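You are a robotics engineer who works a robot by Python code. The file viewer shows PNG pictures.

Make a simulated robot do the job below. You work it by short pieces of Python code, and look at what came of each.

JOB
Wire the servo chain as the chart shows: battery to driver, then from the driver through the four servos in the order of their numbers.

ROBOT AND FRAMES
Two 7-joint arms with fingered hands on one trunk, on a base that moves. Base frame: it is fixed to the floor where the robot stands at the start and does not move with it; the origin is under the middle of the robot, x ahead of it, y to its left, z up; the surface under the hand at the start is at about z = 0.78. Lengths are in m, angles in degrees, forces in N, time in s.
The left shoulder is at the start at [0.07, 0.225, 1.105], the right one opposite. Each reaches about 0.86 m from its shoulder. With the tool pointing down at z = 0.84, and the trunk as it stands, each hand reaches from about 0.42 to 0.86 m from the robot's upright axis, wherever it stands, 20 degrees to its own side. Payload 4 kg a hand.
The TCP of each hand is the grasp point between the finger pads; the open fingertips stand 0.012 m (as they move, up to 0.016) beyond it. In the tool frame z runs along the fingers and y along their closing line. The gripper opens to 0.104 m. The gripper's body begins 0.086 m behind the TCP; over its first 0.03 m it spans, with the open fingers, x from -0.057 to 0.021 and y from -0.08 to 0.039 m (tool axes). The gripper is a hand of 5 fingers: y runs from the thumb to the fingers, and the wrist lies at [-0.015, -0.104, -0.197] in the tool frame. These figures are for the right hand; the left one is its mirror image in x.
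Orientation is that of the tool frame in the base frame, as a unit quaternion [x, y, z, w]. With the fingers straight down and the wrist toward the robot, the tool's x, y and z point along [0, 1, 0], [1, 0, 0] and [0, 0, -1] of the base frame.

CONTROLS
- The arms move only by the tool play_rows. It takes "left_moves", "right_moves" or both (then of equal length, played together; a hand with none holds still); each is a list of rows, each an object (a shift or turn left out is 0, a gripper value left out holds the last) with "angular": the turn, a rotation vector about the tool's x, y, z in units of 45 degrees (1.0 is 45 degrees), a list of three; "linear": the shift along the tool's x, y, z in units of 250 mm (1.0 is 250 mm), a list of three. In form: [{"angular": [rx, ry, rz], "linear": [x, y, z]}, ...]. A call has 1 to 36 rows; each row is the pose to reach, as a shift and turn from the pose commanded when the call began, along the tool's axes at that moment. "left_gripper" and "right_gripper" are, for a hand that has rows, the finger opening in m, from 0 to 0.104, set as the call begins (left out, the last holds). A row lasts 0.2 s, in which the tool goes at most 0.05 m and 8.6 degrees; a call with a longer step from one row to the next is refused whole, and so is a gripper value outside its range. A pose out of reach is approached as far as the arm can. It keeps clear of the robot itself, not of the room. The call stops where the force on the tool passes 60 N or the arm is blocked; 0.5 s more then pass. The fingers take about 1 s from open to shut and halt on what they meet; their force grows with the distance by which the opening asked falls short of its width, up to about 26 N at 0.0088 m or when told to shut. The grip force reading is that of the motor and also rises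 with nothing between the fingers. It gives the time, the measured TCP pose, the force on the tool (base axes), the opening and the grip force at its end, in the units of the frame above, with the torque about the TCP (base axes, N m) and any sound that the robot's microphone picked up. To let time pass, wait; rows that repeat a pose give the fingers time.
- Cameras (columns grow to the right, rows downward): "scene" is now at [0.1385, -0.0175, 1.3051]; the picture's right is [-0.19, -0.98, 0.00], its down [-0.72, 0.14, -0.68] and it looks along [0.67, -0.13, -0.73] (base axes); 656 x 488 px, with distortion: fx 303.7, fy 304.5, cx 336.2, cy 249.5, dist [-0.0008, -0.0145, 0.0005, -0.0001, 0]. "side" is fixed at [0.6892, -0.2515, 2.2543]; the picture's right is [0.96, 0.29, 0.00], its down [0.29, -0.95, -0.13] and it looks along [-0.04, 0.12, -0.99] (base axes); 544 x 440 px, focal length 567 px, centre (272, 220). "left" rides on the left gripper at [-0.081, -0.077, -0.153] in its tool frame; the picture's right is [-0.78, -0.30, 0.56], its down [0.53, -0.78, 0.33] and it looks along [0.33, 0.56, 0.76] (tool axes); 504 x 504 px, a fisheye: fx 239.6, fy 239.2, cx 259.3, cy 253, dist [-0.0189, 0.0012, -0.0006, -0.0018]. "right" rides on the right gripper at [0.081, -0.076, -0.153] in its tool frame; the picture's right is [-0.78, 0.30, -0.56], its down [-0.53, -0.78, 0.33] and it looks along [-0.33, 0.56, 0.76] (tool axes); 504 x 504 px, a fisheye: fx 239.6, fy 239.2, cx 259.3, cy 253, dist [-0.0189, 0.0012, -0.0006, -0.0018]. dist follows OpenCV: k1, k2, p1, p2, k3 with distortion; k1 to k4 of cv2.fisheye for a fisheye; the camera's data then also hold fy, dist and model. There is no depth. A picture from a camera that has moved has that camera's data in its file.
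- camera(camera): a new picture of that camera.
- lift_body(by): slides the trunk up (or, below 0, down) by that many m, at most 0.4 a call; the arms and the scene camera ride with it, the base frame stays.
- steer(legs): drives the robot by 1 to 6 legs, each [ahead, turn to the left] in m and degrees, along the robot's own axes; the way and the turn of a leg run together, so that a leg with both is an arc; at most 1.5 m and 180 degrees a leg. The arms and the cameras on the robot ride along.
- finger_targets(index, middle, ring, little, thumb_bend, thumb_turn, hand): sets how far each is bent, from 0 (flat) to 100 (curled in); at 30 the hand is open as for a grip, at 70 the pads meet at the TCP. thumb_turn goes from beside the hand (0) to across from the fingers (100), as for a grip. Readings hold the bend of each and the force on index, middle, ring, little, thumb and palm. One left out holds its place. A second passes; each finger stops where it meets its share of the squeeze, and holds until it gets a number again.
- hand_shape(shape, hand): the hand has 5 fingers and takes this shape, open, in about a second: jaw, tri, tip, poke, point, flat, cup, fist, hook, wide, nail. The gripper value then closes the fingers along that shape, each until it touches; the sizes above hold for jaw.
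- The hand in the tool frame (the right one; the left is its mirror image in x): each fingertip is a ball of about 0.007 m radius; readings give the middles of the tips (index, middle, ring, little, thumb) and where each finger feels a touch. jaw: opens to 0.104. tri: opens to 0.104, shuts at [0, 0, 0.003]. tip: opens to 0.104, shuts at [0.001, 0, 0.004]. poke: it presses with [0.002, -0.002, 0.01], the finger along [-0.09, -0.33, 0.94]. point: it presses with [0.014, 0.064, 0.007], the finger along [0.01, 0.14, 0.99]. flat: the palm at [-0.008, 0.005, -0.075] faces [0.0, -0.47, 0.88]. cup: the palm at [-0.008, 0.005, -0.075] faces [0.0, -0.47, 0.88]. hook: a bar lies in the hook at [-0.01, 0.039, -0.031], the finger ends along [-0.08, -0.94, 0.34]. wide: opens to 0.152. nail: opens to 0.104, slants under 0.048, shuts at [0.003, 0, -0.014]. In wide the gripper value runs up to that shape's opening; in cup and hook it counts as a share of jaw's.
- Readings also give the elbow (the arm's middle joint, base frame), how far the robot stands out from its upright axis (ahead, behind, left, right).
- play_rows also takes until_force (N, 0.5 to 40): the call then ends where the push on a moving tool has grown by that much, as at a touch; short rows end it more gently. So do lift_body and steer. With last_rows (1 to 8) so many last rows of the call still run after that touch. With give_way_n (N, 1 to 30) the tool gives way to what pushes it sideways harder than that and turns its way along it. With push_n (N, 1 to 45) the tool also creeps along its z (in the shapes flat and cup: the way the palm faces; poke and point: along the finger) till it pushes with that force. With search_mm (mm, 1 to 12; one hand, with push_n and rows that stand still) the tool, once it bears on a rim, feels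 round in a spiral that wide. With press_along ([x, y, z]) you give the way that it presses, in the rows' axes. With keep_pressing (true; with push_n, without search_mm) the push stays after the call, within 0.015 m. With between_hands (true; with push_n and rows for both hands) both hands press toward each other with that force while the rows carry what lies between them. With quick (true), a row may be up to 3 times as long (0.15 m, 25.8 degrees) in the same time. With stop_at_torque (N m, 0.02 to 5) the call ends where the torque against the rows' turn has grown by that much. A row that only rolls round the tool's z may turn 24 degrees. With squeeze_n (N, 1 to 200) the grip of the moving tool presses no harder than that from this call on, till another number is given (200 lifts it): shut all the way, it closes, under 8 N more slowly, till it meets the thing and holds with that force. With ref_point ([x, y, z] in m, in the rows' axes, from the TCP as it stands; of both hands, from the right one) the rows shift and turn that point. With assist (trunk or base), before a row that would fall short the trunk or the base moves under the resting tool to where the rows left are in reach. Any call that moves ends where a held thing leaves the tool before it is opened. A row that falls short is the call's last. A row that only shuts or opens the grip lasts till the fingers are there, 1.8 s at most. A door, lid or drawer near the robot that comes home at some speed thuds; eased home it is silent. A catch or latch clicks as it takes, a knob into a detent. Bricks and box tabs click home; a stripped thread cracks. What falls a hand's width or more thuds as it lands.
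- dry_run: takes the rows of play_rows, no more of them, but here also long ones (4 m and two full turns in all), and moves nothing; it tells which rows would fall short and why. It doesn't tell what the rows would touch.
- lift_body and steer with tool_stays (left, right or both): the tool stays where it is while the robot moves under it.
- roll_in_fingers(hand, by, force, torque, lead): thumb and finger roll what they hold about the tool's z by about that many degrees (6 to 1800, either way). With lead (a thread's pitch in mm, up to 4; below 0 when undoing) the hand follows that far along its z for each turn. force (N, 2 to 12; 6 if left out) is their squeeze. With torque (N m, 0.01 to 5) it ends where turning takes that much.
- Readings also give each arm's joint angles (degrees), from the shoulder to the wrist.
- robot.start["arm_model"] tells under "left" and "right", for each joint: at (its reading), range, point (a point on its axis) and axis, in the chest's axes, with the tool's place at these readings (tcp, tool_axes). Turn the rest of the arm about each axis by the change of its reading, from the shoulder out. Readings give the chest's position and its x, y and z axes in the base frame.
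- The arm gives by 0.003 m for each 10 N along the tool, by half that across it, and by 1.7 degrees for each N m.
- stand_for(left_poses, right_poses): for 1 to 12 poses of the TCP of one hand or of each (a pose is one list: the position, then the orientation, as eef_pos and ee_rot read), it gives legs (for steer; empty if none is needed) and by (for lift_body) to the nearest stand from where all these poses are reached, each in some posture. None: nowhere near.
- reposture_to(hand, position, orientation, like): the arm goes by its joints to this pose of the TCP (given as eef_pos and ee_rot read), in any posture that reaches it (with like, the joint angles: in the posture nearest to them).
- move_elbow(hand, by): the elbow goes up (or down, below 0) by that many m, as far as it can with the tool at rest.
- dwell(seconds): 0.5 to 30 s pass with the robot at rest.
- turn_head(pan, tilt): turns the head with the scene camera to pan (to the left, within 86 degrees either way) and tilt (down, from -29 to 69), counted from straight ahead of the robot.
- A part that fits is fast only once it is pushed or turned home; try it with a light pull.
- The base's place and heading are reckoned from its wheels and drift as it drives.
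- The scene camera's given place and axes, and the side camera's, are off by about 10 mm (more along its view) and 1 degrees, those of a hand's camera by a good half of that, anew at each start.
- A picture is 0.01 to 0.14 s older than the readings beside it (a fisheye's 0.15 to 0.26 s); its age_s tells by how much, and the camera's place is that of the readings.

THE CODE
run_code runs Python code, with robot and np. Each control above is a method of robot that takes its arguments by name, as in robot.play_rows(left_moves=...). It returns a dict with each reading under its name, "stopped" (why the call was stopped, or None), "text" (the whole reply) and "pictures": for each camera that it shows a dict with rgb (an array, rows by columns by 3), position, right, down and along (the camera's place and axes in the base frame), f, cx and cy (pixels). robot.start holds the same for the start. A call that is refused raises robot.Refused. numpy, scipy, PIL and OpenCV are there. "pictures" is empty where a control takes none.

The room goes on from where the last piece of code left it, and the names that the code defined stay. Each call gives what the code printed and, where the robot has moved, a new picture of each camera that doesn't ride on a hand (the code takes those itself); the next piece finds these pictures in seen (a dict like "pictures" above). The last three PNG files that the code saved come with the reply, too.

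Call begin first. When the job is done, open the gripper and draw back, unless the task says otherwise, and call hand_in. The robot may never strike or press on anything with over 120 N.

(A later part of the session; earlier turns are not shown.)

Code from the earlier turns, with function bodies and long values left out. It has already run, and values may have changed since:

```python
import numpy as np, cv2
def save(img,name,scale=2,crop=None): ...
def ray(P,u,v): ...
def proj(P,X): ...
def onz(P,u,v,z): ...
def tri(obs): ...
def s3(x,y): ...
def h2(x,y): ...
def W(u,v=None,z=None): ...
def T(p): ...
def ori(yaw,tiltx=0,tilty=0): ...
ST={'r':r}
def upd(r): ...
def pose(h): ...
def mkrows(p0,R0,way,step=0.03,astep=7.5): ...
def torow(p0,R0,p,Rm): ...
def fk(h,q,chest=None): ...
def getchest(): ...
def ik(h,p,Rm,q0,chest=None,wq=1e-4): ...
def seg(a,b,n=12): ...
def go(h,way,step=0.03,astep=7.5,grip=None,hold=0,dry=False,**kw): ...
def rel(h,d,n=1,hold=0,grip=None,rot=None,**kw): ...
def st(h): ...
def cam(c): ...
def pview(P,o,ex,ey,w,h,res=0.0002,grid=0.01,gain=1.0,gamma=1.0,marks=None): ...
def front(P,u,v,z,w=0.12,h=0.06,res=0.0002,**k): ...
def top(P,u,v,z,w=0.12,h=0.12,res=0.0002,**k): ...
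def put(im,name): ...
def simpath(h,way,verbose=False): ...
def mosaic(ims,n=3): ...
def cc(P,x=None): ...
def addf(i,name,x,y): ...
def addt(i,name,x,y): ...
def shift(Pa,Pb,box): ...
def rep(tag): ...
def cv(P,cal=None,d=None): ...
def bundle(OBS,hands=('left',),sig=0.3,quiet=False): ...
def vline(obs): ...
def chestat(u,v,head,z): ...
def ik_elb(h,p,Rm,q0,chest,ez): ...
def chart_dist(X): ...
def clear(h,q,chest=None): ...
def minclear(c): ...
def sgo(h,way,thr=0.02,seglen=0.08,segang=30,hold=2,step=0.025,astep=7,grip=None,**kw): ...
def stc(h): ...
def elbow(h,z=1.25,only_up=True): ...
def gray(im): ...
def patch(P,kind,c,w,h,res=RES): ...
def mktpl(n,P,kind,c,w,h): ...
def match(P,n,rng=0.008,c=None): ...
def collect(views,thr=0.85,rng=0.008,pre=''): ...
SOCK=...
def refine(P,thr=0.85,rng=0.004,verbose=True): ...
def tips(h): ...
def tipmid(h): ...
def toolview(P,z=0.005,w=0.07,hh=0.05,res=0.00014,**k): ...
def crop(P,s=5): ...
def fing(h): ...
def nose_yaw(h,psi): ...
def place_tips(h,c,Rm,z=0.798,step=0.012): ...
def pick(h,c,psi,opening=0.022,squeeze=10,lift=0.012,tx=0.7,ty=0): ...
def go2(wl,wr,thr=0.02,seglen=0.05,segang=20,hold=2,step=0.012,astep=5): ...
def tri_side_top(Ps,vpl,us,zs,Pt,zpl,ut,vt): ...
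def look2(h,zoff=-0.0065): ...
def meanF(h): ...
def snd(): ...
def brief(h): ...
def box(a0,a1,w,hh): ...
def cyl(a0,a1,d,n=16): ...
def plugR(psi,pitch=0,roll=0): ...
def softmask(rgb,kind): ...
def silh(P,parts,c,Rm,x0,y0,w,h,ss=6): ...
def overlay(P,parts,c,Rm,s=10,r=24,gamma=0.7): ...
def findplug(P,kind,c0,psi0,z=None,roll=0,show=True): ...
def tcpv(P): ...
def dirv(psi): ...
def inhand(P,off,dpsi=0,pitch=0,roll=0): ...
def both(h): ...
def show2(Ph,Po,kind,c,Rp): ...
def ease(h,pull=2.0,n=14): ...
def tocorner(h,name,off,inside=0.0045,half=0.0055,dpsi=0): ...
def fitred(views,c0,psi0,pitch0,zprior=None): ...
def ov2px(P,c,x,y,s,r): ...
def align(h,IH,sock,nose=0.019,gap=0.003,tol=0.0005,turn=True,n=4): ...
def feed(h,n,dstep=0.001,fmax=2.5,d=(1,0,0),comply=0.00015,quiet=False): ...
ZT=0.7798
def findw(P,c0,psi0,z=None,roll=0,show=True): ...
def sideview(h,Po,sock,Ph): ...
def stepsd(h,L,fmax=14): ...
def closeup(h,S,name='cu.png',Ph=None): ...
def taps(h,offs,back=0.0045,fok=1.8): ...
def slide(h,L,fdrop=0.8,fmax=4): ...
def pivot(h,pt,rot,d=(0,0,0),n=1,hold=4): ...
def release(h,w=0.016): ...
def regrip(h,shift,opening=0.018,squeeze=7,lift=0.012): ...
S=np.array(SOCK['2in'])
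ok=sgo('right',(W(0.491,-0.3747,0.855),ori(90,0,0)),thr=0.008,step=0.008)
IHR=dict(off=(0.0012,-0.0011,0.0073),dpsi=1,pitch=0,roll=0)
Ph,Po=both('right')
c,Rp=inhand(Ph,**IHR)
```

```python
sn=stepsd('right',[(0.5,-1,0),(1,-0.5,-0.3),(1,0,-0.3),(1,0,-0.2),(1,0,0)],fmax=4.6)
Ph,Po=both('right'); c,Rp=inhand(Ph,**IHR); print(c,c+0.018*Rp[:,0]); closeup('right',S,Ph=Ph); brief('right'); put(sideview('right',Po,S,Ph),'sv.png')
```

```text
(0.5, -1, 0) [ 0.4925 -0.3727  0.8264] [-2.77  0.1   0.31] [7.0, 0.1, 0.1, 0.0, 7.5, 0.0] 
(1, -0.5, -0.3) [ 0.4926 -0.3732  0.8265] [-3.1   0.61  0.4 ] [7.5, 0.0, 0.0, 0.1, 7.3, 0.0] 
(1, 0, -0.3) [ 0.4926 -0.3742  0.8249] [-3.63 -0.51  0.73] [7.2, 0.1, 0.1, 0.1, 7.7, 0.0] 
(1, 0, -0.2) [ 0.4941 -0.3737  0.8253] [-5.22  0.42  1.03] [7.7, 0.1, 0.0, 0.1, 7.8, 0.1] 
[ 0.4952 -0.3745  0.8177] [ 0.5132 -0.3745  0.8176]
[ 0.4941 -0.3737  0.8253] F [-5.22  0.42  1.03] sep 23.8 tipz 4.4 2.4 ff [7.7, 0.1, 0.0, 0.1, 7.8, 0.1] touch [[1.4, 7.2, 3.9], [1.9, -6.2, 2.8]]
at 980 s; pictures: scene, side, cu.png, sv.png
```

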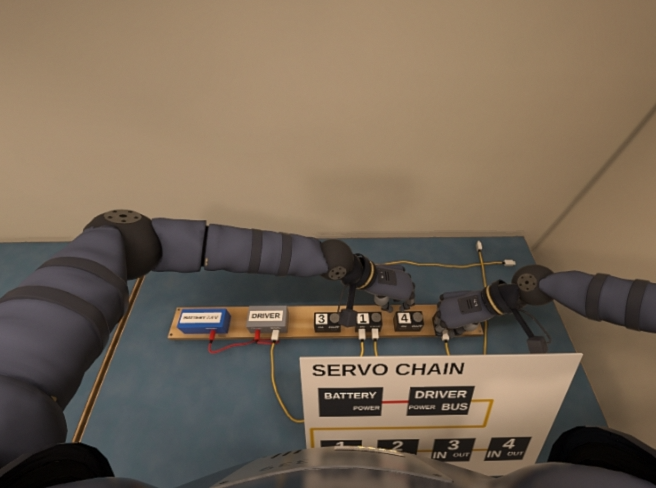

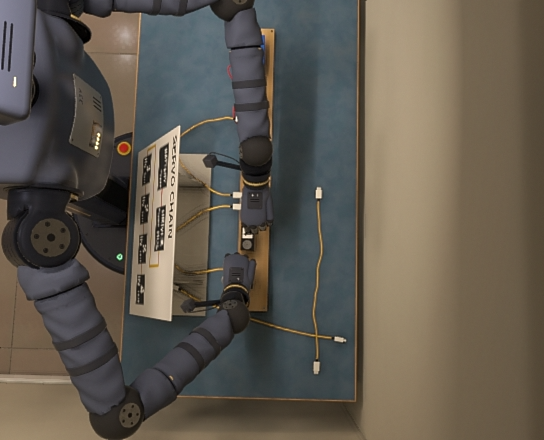

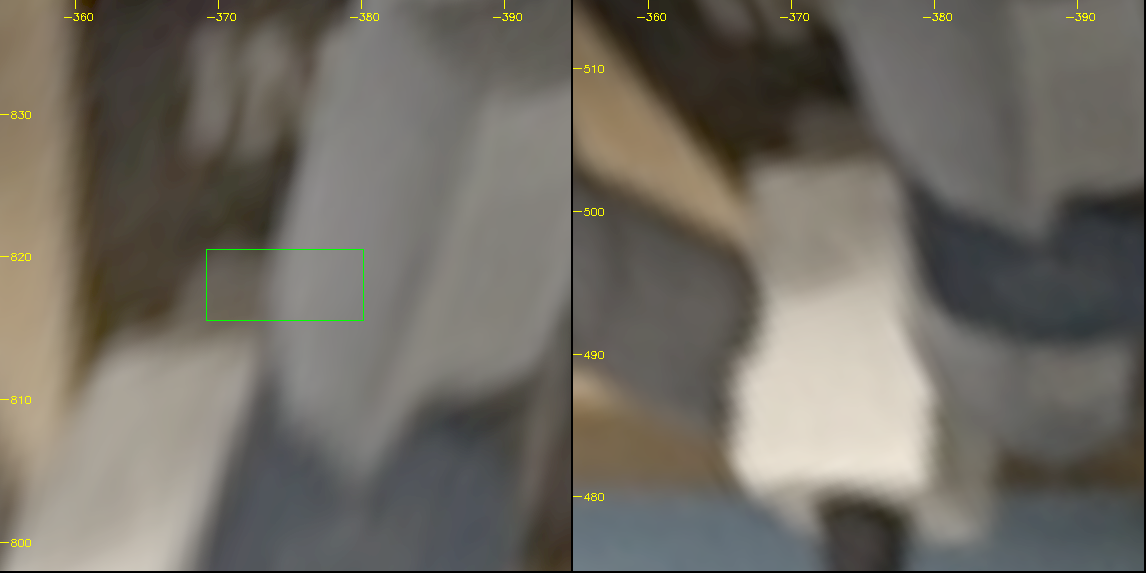

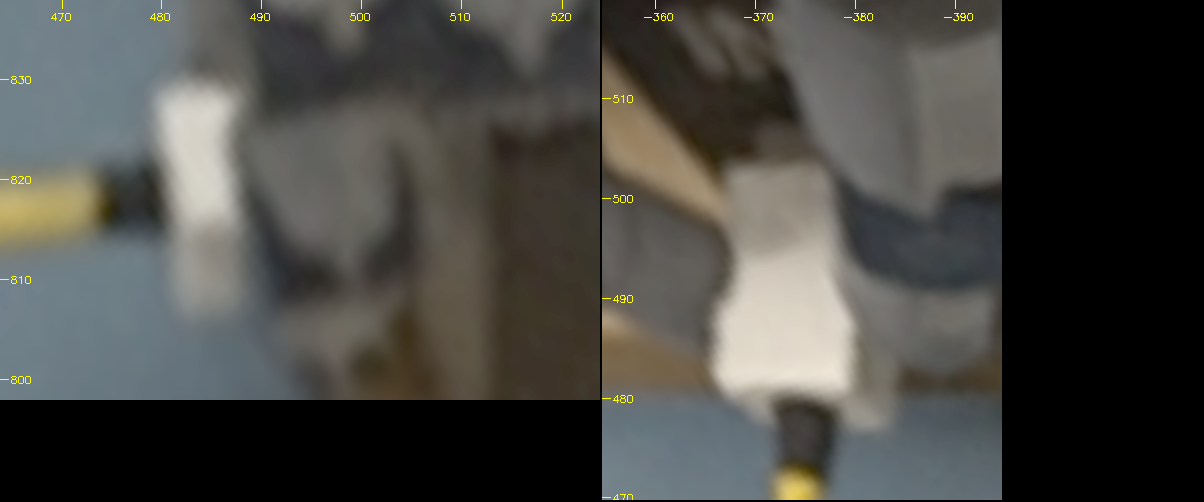

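```python
def home(h,sq=9.5,fmax=10.5,n=16):
    r=rel(h,[0,0,0],n=1,hold=4,grip=0.0,squeeze_n=sq); brief(h)
    if snd(): return True
    wig=[(0,-1,0),(0,1,0),(0,1,0),(0,-1,0),(0,0,-0.8),(0,0,0.8)]; k=0
    for i in range(n):
        F=meanF(h); t=ST['r'][h+'_fingertips']
        if abs(t[0][0]-t[4][0])>0.007: print('pinch shears'); return False
        if -F[0]<fmax-1.5: d=(0.9,0,0)
        else: d=wig[k%6]; k+=1
        if stepsd(h,[d],fmax=14): return True
        if ST['r']['stopped'] or np.linalg.norm(meanF(h))>fmax+2: return False
    return False
sn=home('right',n=10)
Ph,Po=both('right'); c,Rp=inhand(Ph,**IHR); print(sn,c); closeup('right',S,Ph=Ph); brief('right'); put(sideview('right',Po,S,Ph),'sv.png')
```

```text
[ 0.494  -0.3734  0.8254] F [-5.99  0.57  1.03] sep 23.8 tipz 4.4 2.4 ff [10.0, 0.0, 0.0, 0.1, 9.9, 0.0] touch [[0.6, 7.3, 4.0], [0.9, -7.7, 2.9]] 
(0.9, 0, 0) [ 0.4944 -0.3733  0.8249] [-7.53  1.33  1.97] [10.6, 0.1, 0.0, 0.0, 10.0, 0.1] 
(0.9, 0, 0) [ 0.4944 -0.3723  0.825 ] [-7.29  0.56  1.91] [9.8, 0.1, 0.1, 0.0, 9.6, 0.1] 
(0.9, 0, 0) [ 0.496  -0.3741  0.8256] [-7.23 -0.38  1.54] [9.7, 0.0, 0.1, 0.0, 9.8, 0.1] 
(0.9, 0, 0) [ 0.4973 -0.3737  0.8242] [-7.8  -0.13  2.12] [9.9, 0.0, 0.0, 0.0, 10.0, 0.0] 
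(0.9, 0, 0) [ 0.4979 -0.3756  0.8239] [-8.37  0.4   1.59] [10.2, 0.0, 0.1, 0.0, 9.6, 0.0] 
(0.9, 0, 0) [ 0.4983 -0.3753  0.8242] [-8.72  0.3   2.  ] [10.2, 0.0, 0.0, 0.1, 9.7, 0.1] 
(0.9, 0, 0) [ 0.4998 -0.3743  0.8245] [-8.11  0.79  1.14] [10.2, 0.0, 0.1, 0.1, 9.2, 0.0] ['heard: snap']
True [ 0.5011 -0.3744  0.8172]
[ 0.4998 -0.3743  0.8245] F [-8.11  0.79  1.14] sep 25.1 tipz 3.4 3.0 ff [10.2, 0.0, 0.1, 0.1, 9.2, 0.0] touch [[1.8, 6.3, 3.9], [2.4, -6.7, 3.0]] ['heard: snap']
at 988 s; pictures: scene, side, cu.png, sv.png
```

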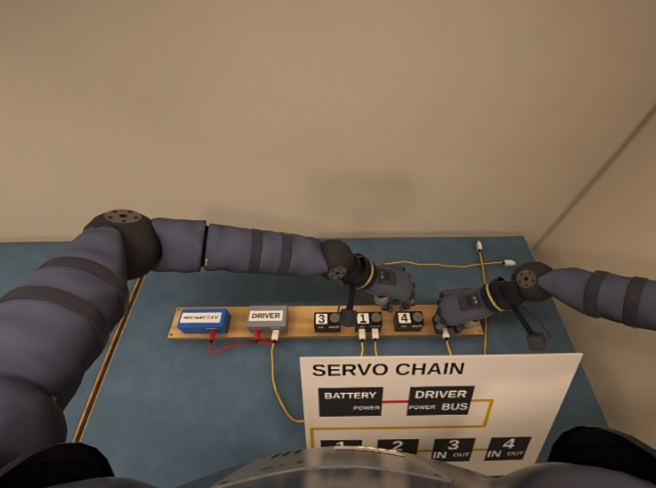

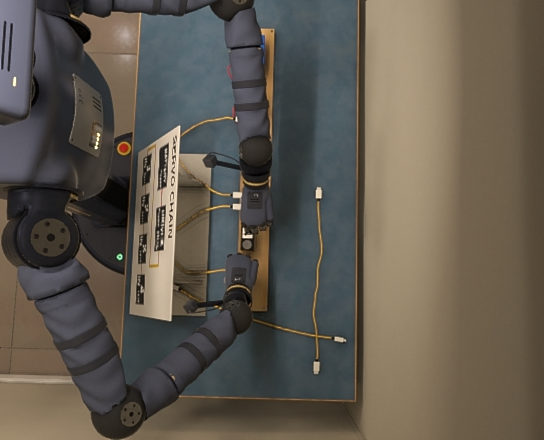

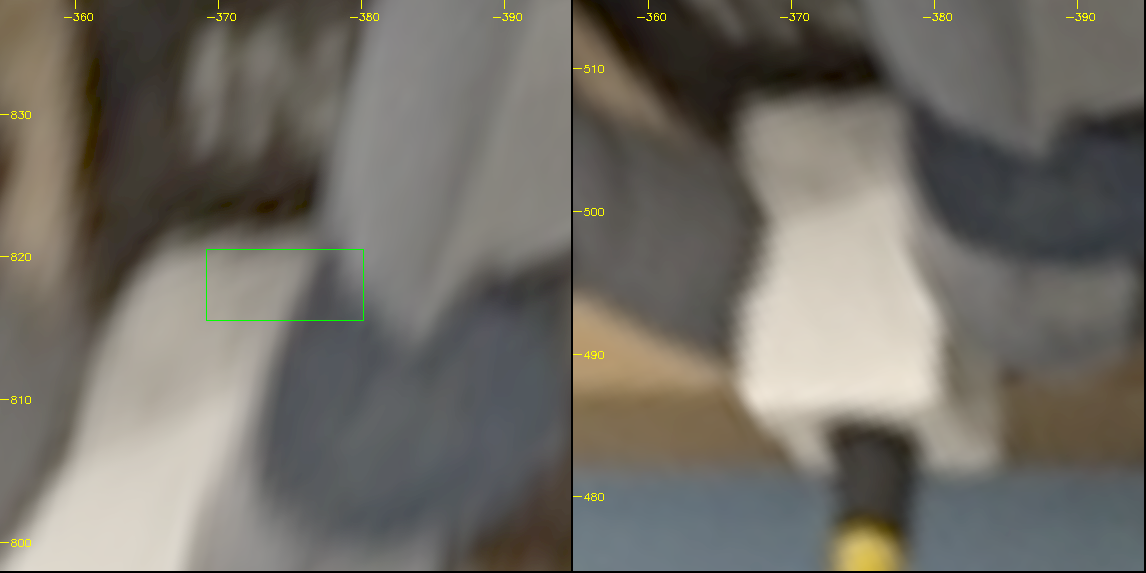

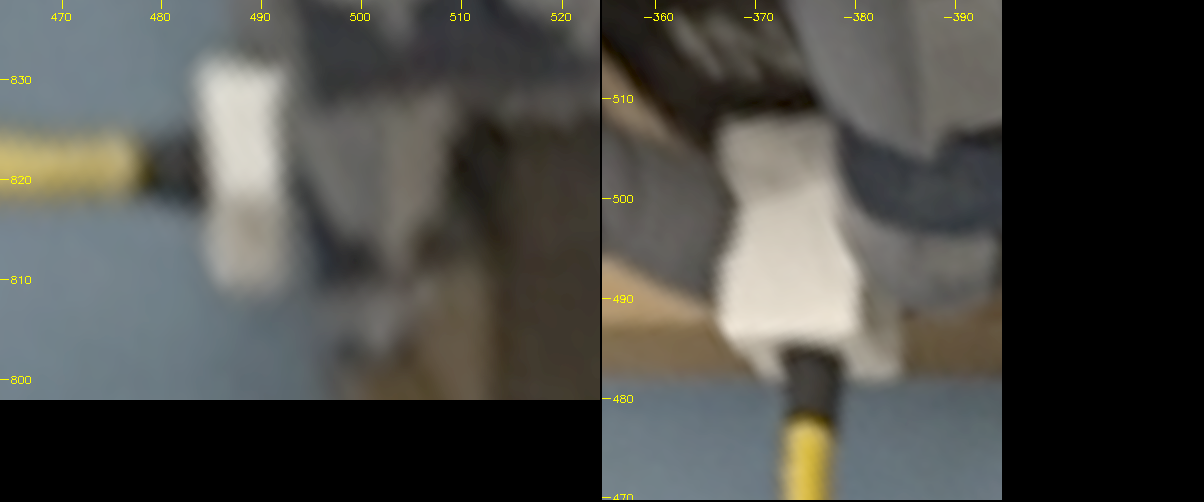

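```python
ease('right')
if abs(meanF('right')[0])<1.5: release('right',0.015)
Ph,Po=both('right'); put(top(Ph,0.495,-0.385,0.8225,0.08,0.05,0.00012,gamma=0.7),'a.png'); st('right'); save(Ph['rgb'],'b.png',2)
```

```text
[ 0.4971 -0.3751  0.826 ] F [ 3.21  0.53 -0.48] sep 23.5 tipz 4.1 2.4 ff [9.7, 0.0, 0.1, 0.0, 9.3, 0.1] touch [[1.2, 7.7, 3.4], [0.7, -6.5, 3.5]] 
[ 0.4975 -0.3755  0.824 ] F [ 0.12  0.67 -1.18] sep 23.4 tipz 4.1 2.9 ff [9.8, 0.0, 0.0, 0.0, 9.0, 0.0] touch [[0.8, 7.3, 4.0], [0.8, -7.6, 2.6]] 
[ 0.4982 -0.3752  0.8241] F [-0.33  0.26 -0.19] sep 31.2 tipz 4.8 2.7 ff [0.1, 0.1, 0.1, 0.0, 0.0, 0.1] touch [None, None] 
[ 0.497  -0.3733  0.8387] F [-0.46 -0.19 -0.07] sep 31.2 tipz 4.8 2.7 ff [0.0, 0.1, 0.1, 0.1, 0.0, 0.0] touch [None, None] 
[ 0.5249 -0.3734  0.8684] F [-0.31 -0.1   0.16] sep 31.2 tipz 4.8 2.7 ff [0.1, 0.1, 0.0, 0.0, 0.0, 0.0] touch [None, None] 
right t 998.6 uvz [ 0.5249 -0.3734  0.8684] yaw 89.0 zax [-0.003  0.005 -1.   ] F [0.6 0.9 0.6] w 0.0131 gf 0.0 q [58.0, 68.0, -94.0, 103.0, 111.0, -41.0, -75.0] elb [ 0.329 -0.644  1.226]
at 999 s; pictures: scene, side, a.png, b.png
```

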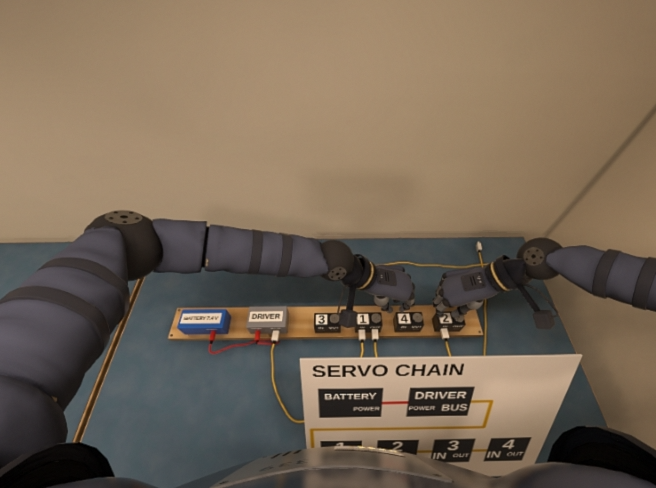

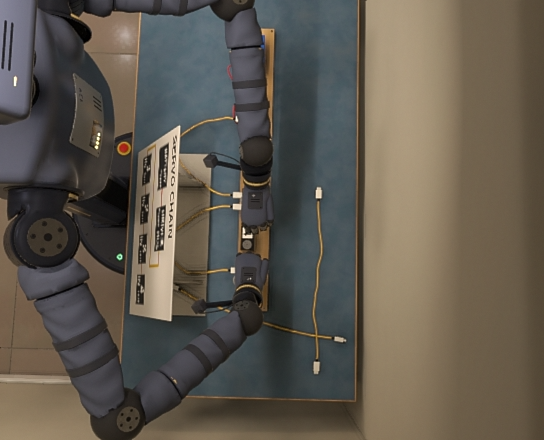

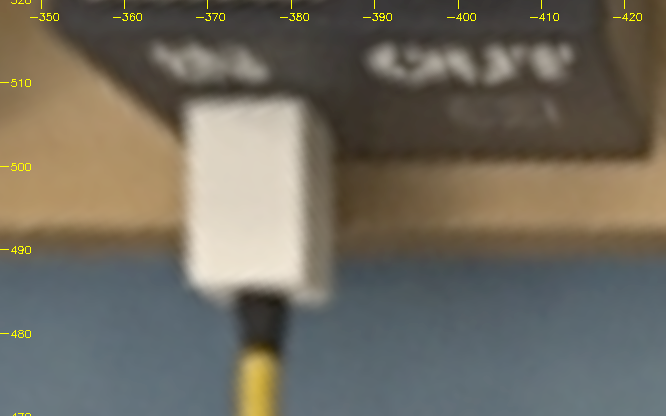

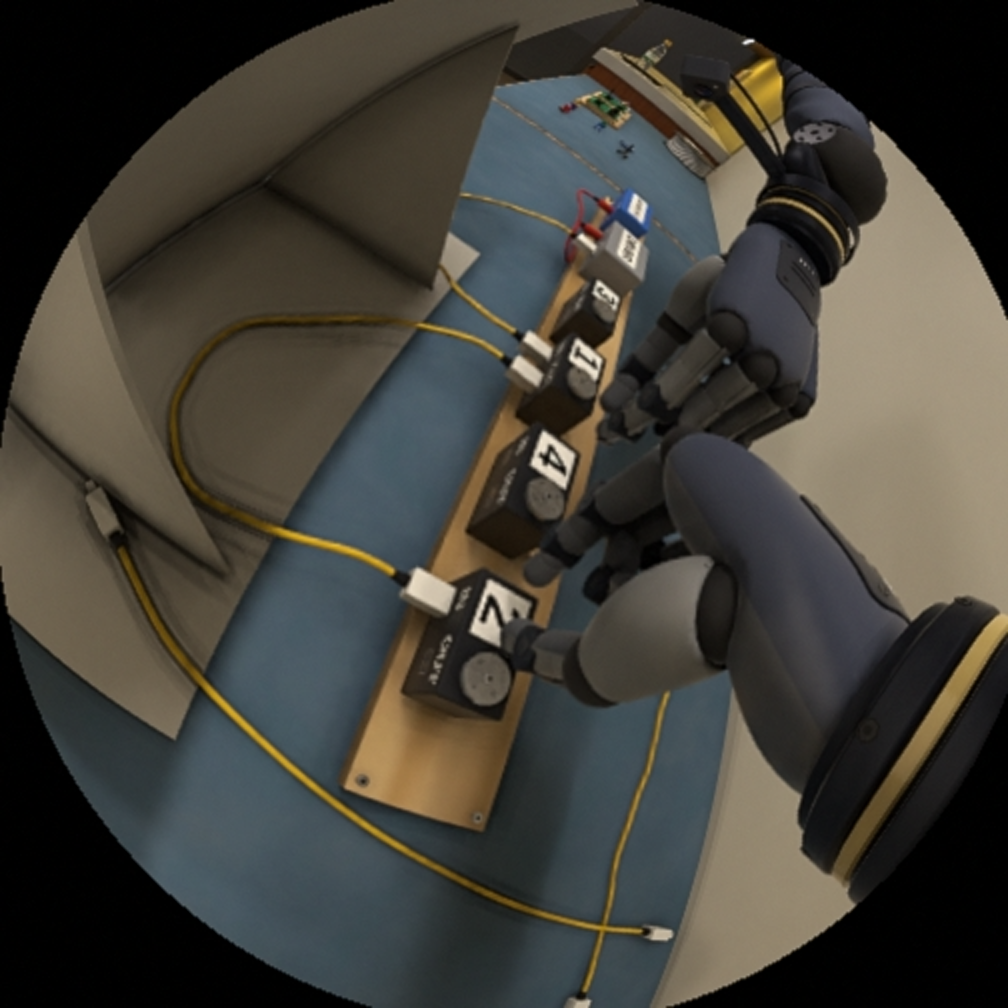

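```python
ok=go2((W(0.60,0.0,0.95),ori(-70,0,0)),(W(0.60,-0.40,0.92),ori(80,0,0))); print(ok)
for ty in (-25,25): print(ty,T(ori(80,0,ty)[:,2]))
ty=[t for t in (-25,25) if T(ori(80,0,t)[:,2])[0]>0][0]
way=[(W(0.70,-0.53,0.87),ori(80,0,ty)),(W(0.752,-0.539,0.825),ori(80,0,ty))]
print(simpath('right',way+[(W(0.764,-0.54,0.792),ori(80,0,ty))]))
print(go('right',way+[(W(0.764,-0.54,0.792),ori(80,0,ty))],dry=True)['text'])
```

```text
True
-25 [ 0.4162 -0.0734 -0.9063]
25 [-0.4162  0.0734 -0.9063]
({'up': (0.053, 0.085), 'fore': (0.063, 0.095), 'wrist': (0.181, 0.045), 'cam': (0.102, 0.157)}, array([  54.,   30.,  -71.,    7.,  138.,  -60., -142.]), np.float64(0.0003))
every row is in reach
right fingertips at the last pose, as now bent (base frame): [[0.881, -0.301, 0.788], [0.869, -0.321, 0.839], [0.88, -0.323, 0.854], [0.888, -0.323, 0.864], [0.883, -0.332, 0.79]]
at 1006 s; pictures: scene, side
```

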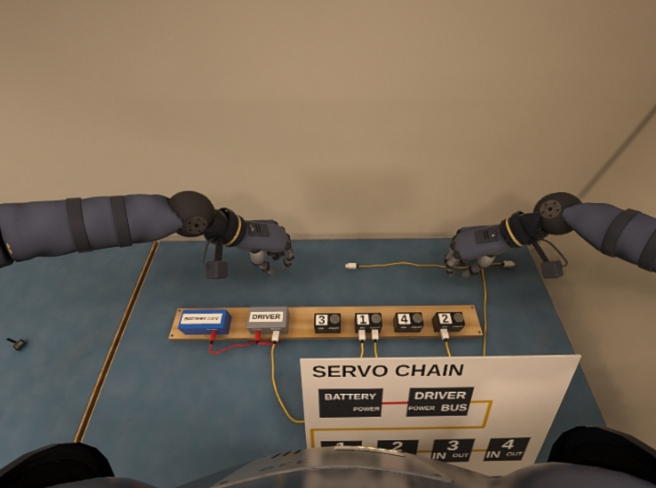

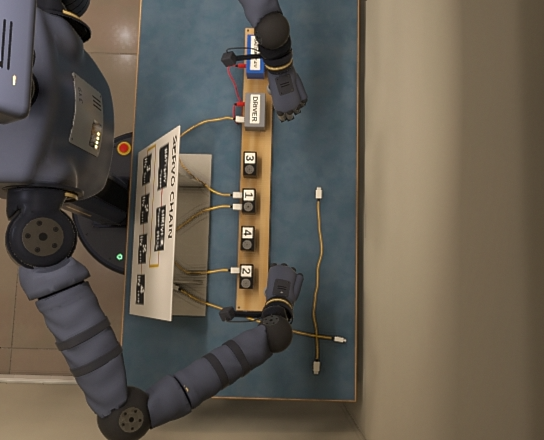

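```python
way=[(W(0.70,-0.52,0.87),ori(78,5,-22)),(W(0.748,-0.538,0.825),ori(78,5,-22))]
print(simpath('right',way+[(W(0.762,-0.54,0.792),ori(78,5,-22))]))
ok=sgo('right',way,grip=0.024,step=0.015,astep=5); print(ok); st('right')
P=cv(cam('right')); cD,psiD=findw(P,(0.765,-0.541),-10,z=ZT+0.007,roll=90); save(P['rgb'],'b.png',2)
print(clear('right',ST['r']['right_joint angles']))
```

```text
({'up': (0.057, 0.087), 'fore': (0.067, 0.095), 'wrist': (0.183, 0.04), 'cam': (0.104, 0.17)}, array([  53.,   36.,  -75.,   23.,  130.,  -51., -128.]), np.float64(0.0))
True
right t 1011.2 uvz [ 0.7478 -0.5377  0.8247] yaw 78.2 zax [ 0.349 -0.154 -0.924] F [-0.2  0.7  0.6] w 0.0197 gf 0.1 q [54.0, 49.0, -79.0, 46.0, 127.0, -45.0, -116.0] elb [ 0.4   -0.577  1.167]
plug [ 0.7646 -0.5405  0.7868] psi -5.9
{'up': (0.092, 0.147), 'fore': (0.102, 0.109), 'wrist': (0.268, 0.055), 'cam': (0.23, 0.17)}
at 1011 s; pictures: scene, side, fit.png, b.png
```

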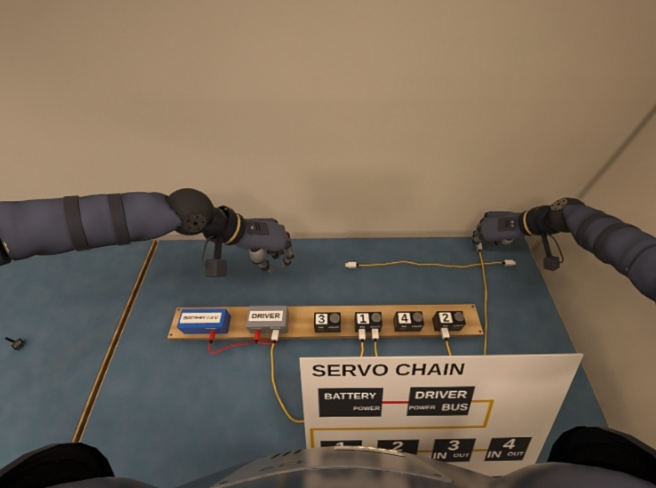

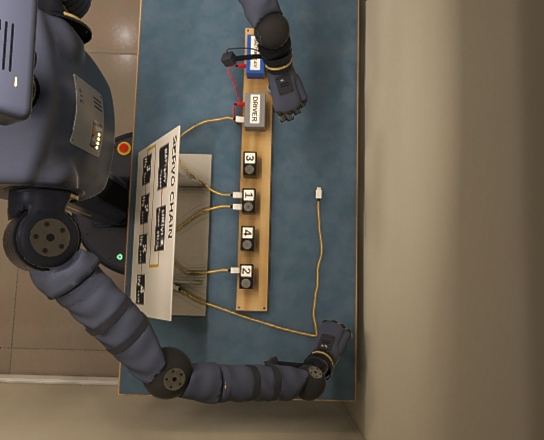

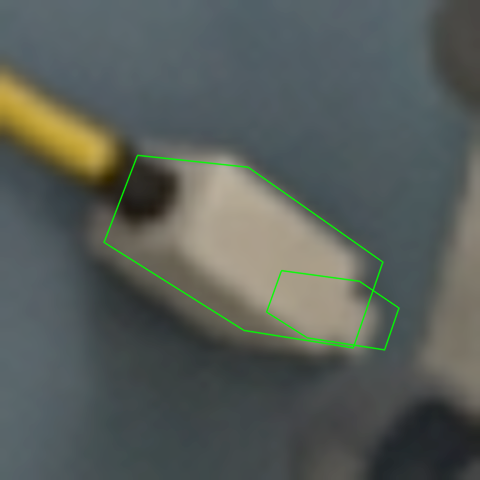

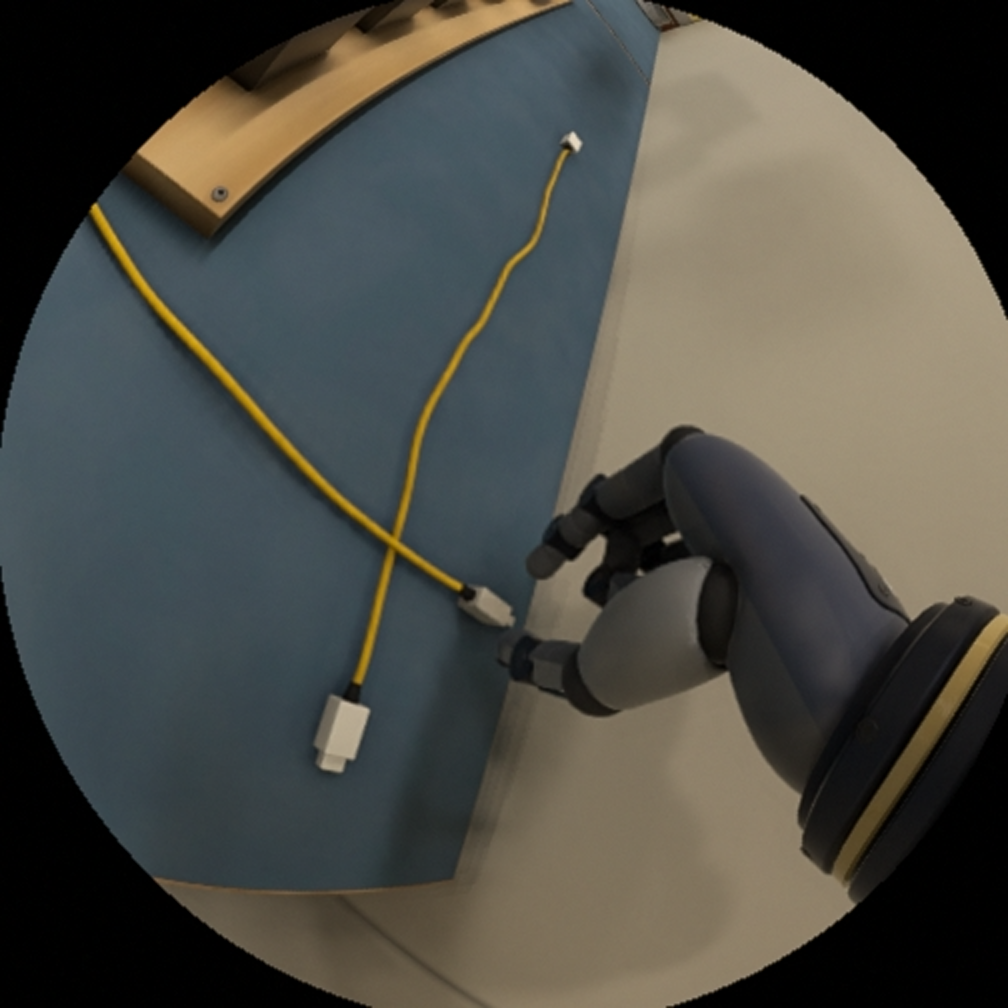

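```python
Rm=ori(82,3,-22)
place_tips('right',np.array([0.7615,-0.541]),Rm,0.806,step=0.006); brief('right'); print(tips('right'))
rel('right',[0,0,-0.024],n=14,until_force=1.5); st('right'); print(tips('right')); fing('right')
P0=cv(cam('right'))
tz=min(t[2] for t in tips('right'))
if tz<0.792:
    rel('right',[0,0,0.002],n=1,hold=2)
    upd(robot.play_rows(right_moves=[{}]*8,right_gripper=0.0,squeeze_n=6)); brief('right')
    rel('right',[-0.005,0,0.015],n=4,hold=3); brief('right')
P1=cv(cam('right')); put(mosaic([crop(P0,4),crop(P1,4)],2),'a.png')
```

```text
[ 0.7619 -0.5409  0.8107] F [-0.1  -0.06 -0.39] sep 39.2 tipz 4.7 2.5 ff [0.0, 0.0, 0.1, 0.0, 0.0, 0.0] touch [None, None] 
(array([ 0.7653, -0.5222,  0.8048]), array([ 0.7596, -0.5608,  0.8094]))
STOPPED: stopped in row 11 (right hand): the force on the tool changed by as much as was asked; the commanded pose now lies on the row's line, as far along as the tool got
right t 1015.5 uvz [ 0.7606 -0.5412  0.7942] yaw 81.6 zax [ 0.361 -0.105 -0.927] F [-0.2  0.7 -0.5] w 0.024 gf 0.0 q [55.0, 32.0, -74.0, 12.0, 133.0, -59.0, -136.0] elb [ 0.447 -0.501  1.14 ]
(array([ 0.765 , -0.524 ,  0.7893]), array([ 0.7584, -0.561 ,  0.7929]))
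  tips [-0.0002, 0.0178, 0.0043] [0.0003, -0.0199, 0.0025] forces [0.0, 0.0, 0.0, 0.0, 0.1, 0.0] bend [61.0, 93.0, 95.0, 96.0, 61.0, 100.0] w 0.024 gf 0.0 touch None
[ 0.7626 -0.5405  0.796 ] F [-0.02  0.09  0.09] sep 21.2 tipz 3.9 2.9 ff [6.1, 0.0, 0.0, 0.0, 6.2, 0.1] touch [[1.0, 5.2, 3.5], [0.0, -4.7, 3.2]] 
[ 0.756  -0.54    0.8111] F [-0.26  0.1  -0.03] sep 21.2 tipz 3.9 2.9 ff [6.2, 0.0, 0.0, 0.0, 6.1, 0.0] touch [[1.2, 5.4, 4.4], [-0.3, -4.9, 3.2]]
at 1020 s; pictures: scene, side, a.png
```

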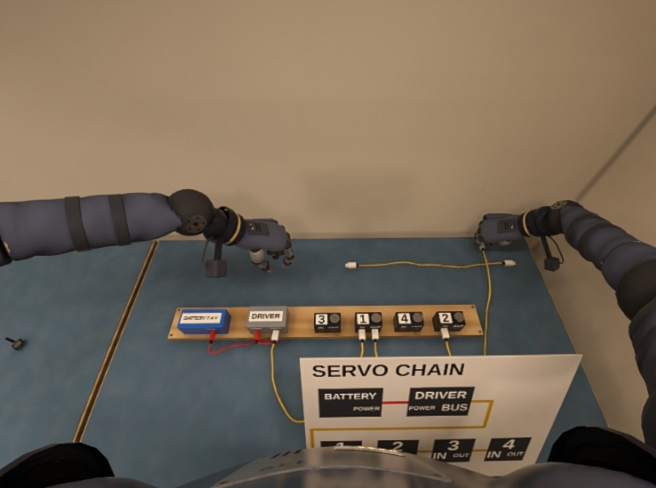

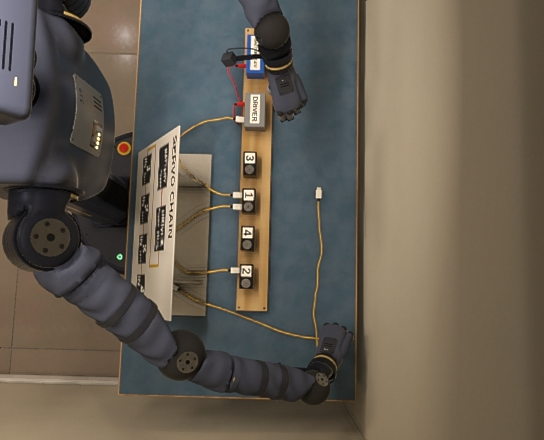

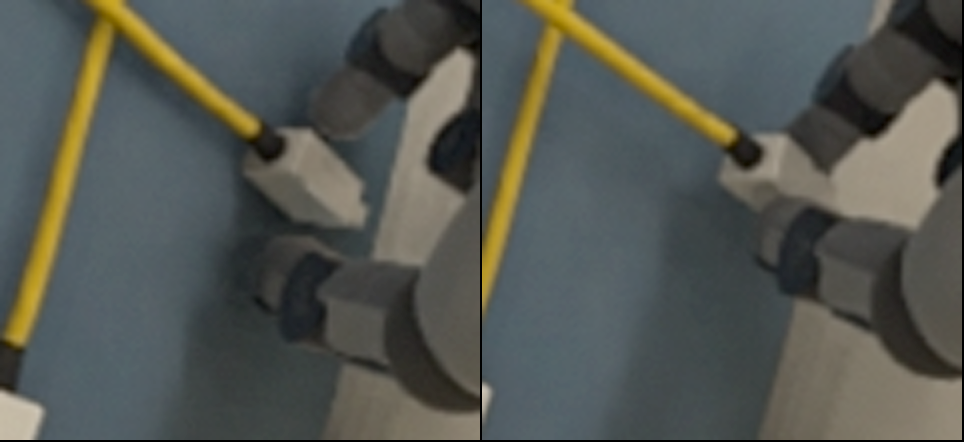

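```python
way=[(W(0.74,-0.545,0.88),ori(80,0,-25)),(W(0.735,-0.55,1.0),ori(75,0,-35))]
print(simpath('right',way+[(W(0.735,-0.55,1.17),ori(70,0,-45))]))
ok=sgo('right',way,step=0.012,astep=4); print(ok); st('right'); brief('right')
save(cam('right')['rgb'],'b.png',2)
```

```text
({'up': (0.1, 0.056), 'fore': (0.109, 0.066), 'wrist': (0.244, 0.057), 'cam': (0.177, 0.151)}, array([ 75.,  82., -71.,  97., 103., -41., -76.]), np.float64(0.0))
True
right t 1025.9 uvz [ 0.7335 -0.5516  0.9989] yaw 75.2 zax [ 0.562 -0.147 -0.814] F [-0.4  0.4 -0.3] w 0.0045 gf 5.9 q [62.0, 74.0, -77.0, 82.0, 123.0, -35.0, -102.0] elb [ 0.31  -0.657  1.251]
[ 0.7335 -0.5516  0.9989] F [-0.01 -0.14  0.12] sep 20.3 tipz 4.2 2.9 ff [5.6, 0.0, 0.0, 0.1, 5.6, 0.1] touch [[1.0, 4.9, 4.3], [-0.2, -5.3, 2.5]]
at 1026 s; pictures: scene, side, b.png
```

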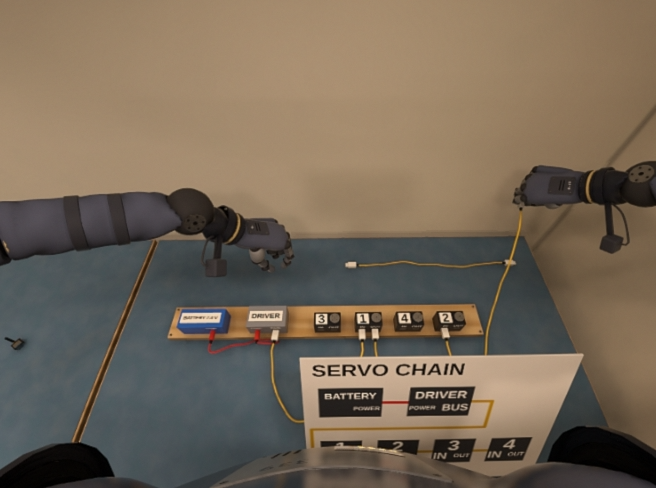

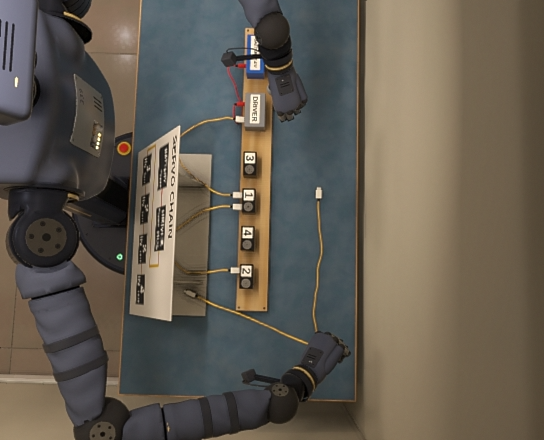

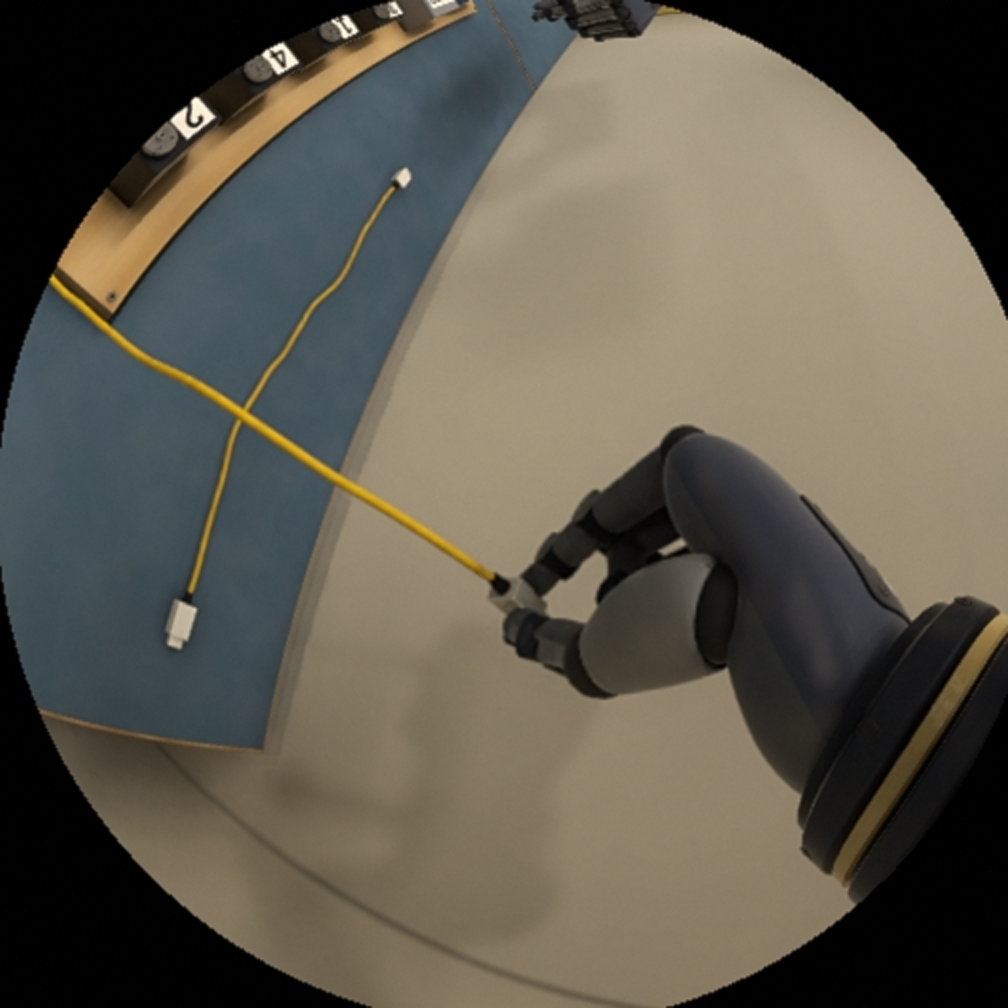

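```python
way=[(W(0.735,-0.565,1.10),ori(70,0,-45)),(W(0.735,-0.565,1.17),ori(70,0,-55))]
print(simpath('right',way))
ok=sgo('right',way,step=0.008,astep=4); print(ok); st('right'); brief('right')
S1=cam('side'); S2=cam('scene')
put(mosaic([top(S1,0.58,-0.48,0.785,0.4,0.45,0.0008,grid=0.05),top(S2,0.58,-0.48,0.785,0.4,0.45,0.0008,grid=0.05)],2),'a.png')
```

```text
({'up': (0.208, 0.051), 'fore': (0.202, 0.061), 'wrist': (0.246, 0.097), 'cam': (0.176, 0.163)}, array([ 73.,  86., -72., 101., 102., -29., -82.]), np.float64(0.0))
True
right t 1032.6 uvz [ 0.7359 -0.564   1.1707] yaw 70.2 zax [ 0.768 -0.278 -0.578] F [-0.6 -0.2 -0.3] w 0.0049 gf 5.9 q [70.0, 86.0, -70.0, 100.0, 103.0, -30.0, -83.0] elb [ 0.254 -0.673  1.294]
[ 0.7359 -0.564   1.1707] F [-0.16  0.51 -0.31] sep 20.3 tipz 4.2 2.9 ff [6.1, 0.0, 0.1, 0.1, 6.1, 0.0] touch [[0.4, 5.0, 4.9], [0.6, -4.9, 3.3]]
at 1033 s; pictures: scene, side, a.png
```

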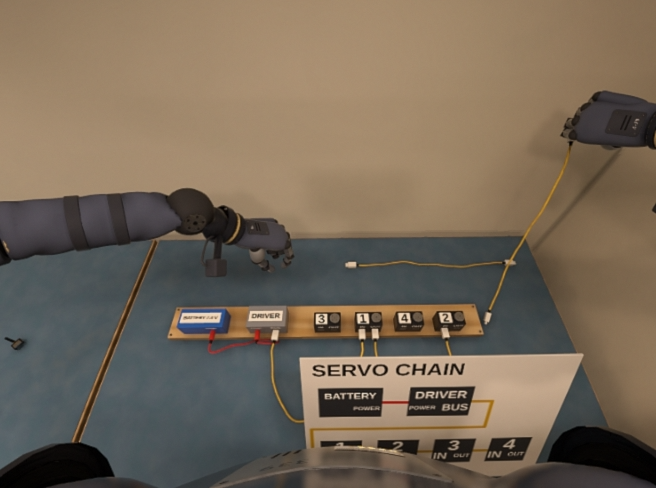

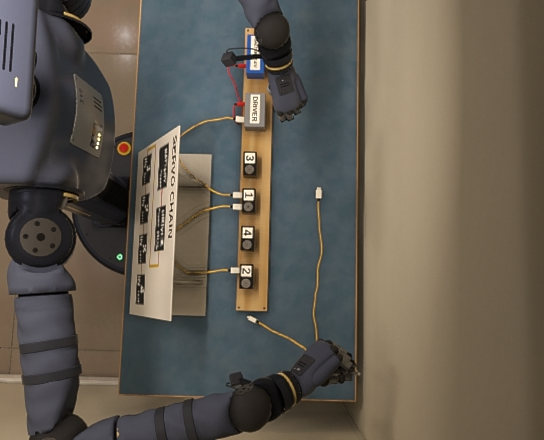

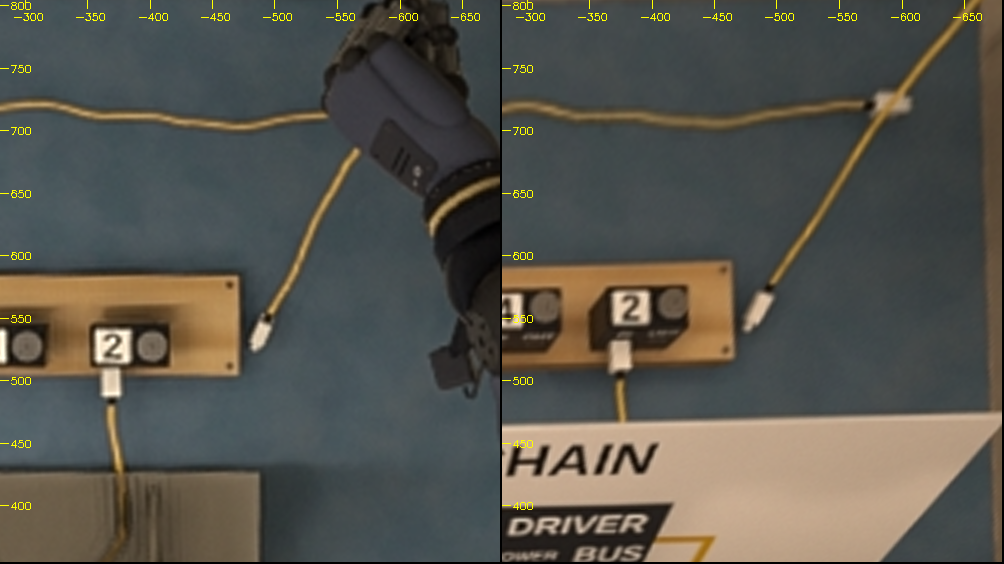

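```python
way=[(W(0.74,-0.565,1.21),ori(70,0,-60))]
print(simpath('right',way))
ok=sgo('right',way,step=0.004,astep=2); print(ok); st('right'); brief('right')
S1=cam('side'); S2=cam('scene')
put(mosaic([top(S1,0.62,-0.48,0.785,0.4,0.35,0.0007,grid=0.05),top(S2,0.62,-0.48,0.785,0.4,0.35,0.0007,grid=0.05)],2),'a.png')
```

```text
({'up': (0.238, 0.051), 'fore': (0.256, 0.061), 'wrist': (0.294, 0.118), 'cam': (0.221, 0.17)}, array([ 72.,  87., -68., 102.,  99., -29., -81.]), np.float64(0.0))
True
right t 1036.2 uvz [ 0.7412 -0.5651  1.2095] yaw 69.8 zax [ 0.814 -0.3   -0.497] F [ 0.2  0.4 -0.2] w 0.0064 gf 6.4 q [72.0, 86.0, -67.0, 102.0, 98.0, -28.0, -80.0] elb [ 0.25  -0.673  1.296]
[ 0.7412 -0.5651  1.2095] F [-0.2  -0.13 -0.28] sep 19.9 tipz 4.2 2.0 ff [5.7, 0.0, 0.0, 0.0, 5.7, 0.0] touch [[1.3, 5.3, 4.4], [-0.5, -4.4, 3.2]]
at 1037 s; pictures: scene, side, a.png
```

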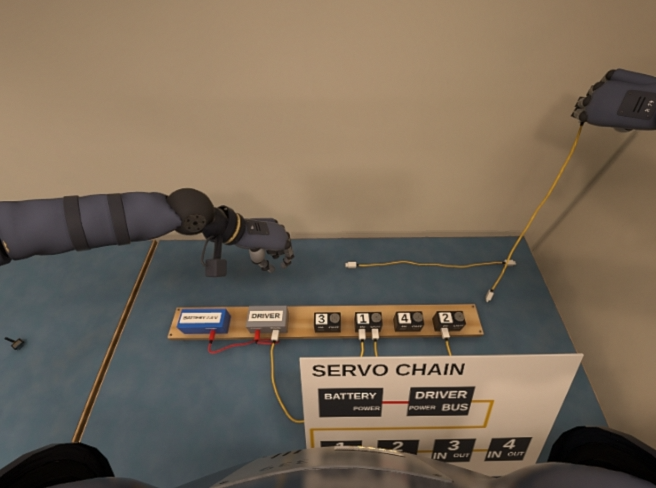

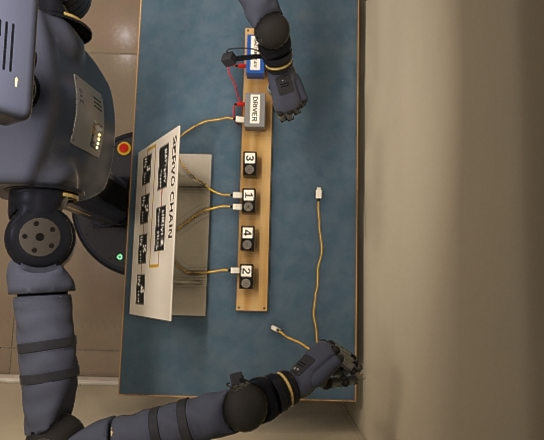

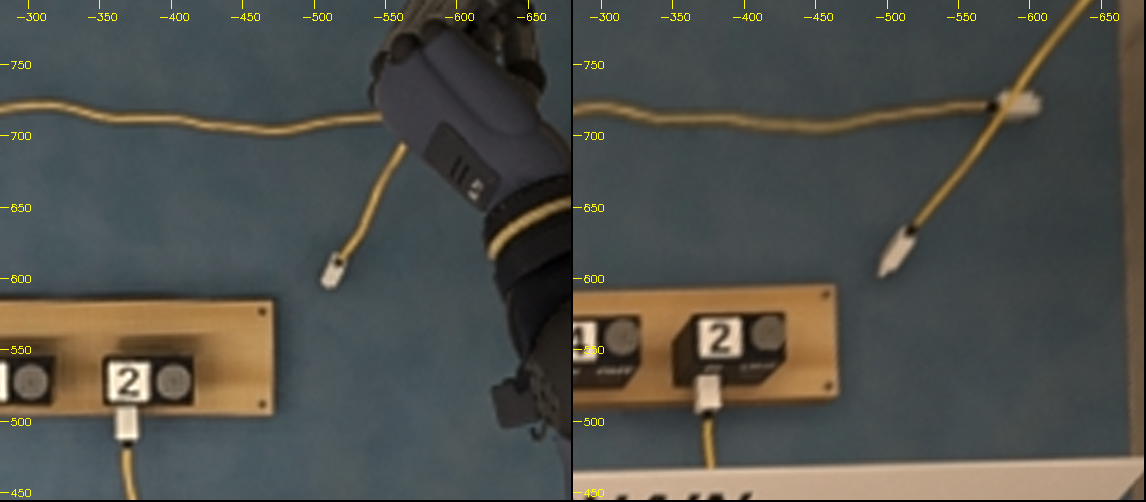

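```python
ok=sgo('left',(W(0.58,0.22,0.96),ori(-60,0,0))); print(ok)
lay=[(W(0.74,-0.54,1.224),ori(75,0,-62)),(W(0.715,-0.37,1.205),ori(85,10,-60)),(W(0.69,-0.235,1.13),ori(100,18,-52)),(W(0.675,-0.135,1.01),ori(112,22,-40)),(W(0.665,-0.085,0.90),ori(122,25,-30)),(W(0.66,-0.065,0.825),ori(125,25,-22))]
for k in range(1,len(lay)+1): print(simpath('right',lay[:k]))
print(go('right',lay,dry=True)['text'])
for p,Rm in lay:
    n=T(Rm@np.array([-np.cos(np.radians(22)),0,np.sin(np.radians(22))])); print(n.round(2),T(Rm[:,1]).round(2))
```

```text
True
({'up': (0.24, 0.053), 'fore': (0.258, 0.063), 'wrist': (0.297, 0.121), 'cam': (0.225, 0.178)}, array([ 72.,  86., -66., 103., 105., -29., -89.]), np.float64(0.0))
({'up': (0.21, 0.053), 'fore': (0.221, 0.063), 'wrist': (0.277, 0.121), 'cam': (0.2, 0.178)}, array([ 76.,  72., -68., 120.,  70., -42., -56.]), np.float64(0.0))
({'up': (0.165, 0.053), 'fore': (0.18, 0.063), 'wrist': (0.236, 0.121), 'cam': (0.168, 0.178)}, array([ 75.,  53., -75., 120.,  62., -53., -53.]), np.float64(0.0))
({'up': (0.123, 0.053), 'fore': (0.137, 0.063), 'wrist': (0.192, 0.121), 'cam': (0.136, 0.178)}, array([ 69.,  33., -84., 107.,  58., -55., -54.]), np.float64(0.0))
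({'up': (0.096, 0.053), 'fore': (0.113, 0.063), 'wrist': (0.179, 0.121), 'cam': (0.134, 0.178)}, array([ 64.,  19., -90.,  88.,  61., -53., -64.]), np.float64(0.0))
({'up': (0.072, 0.053), 'fore': (0.09, 0.063), 'wrist': (0.179, 0.121), 'cam': (0.134, 0.178)}, array([ 59.,  10., -92.,  71.,  66., -52., -71.]), np.float64(0.0))
every row is in reach
right fingertips at the last pose, as now bent (base frame): [[0.648, 0.116, 0.819], [0.628, 0.116, 0.879], [0.632, 0.128, 0.892], [0.636, 0.137, 0.9], [0.663, 0.106, 0.829]]
[ 0.74 -0.2   0.64] [0.26 0.97 0.  ]
[0.79 0.04 0.61] [ 0.09  0.98 -0.17]
[0.83 0.3  0.48] [-0.17  0.94 -0.31]
[0.84 0.46 0.29] [-0.35  0.86 -0.37]
[0.81 0.57 0.13] [-0.48  0.77 -0.42]
[0.82 0.57 0.  ] [-0.52  0.74 -0.42]
at 1042 s; pictures: scene, side
```

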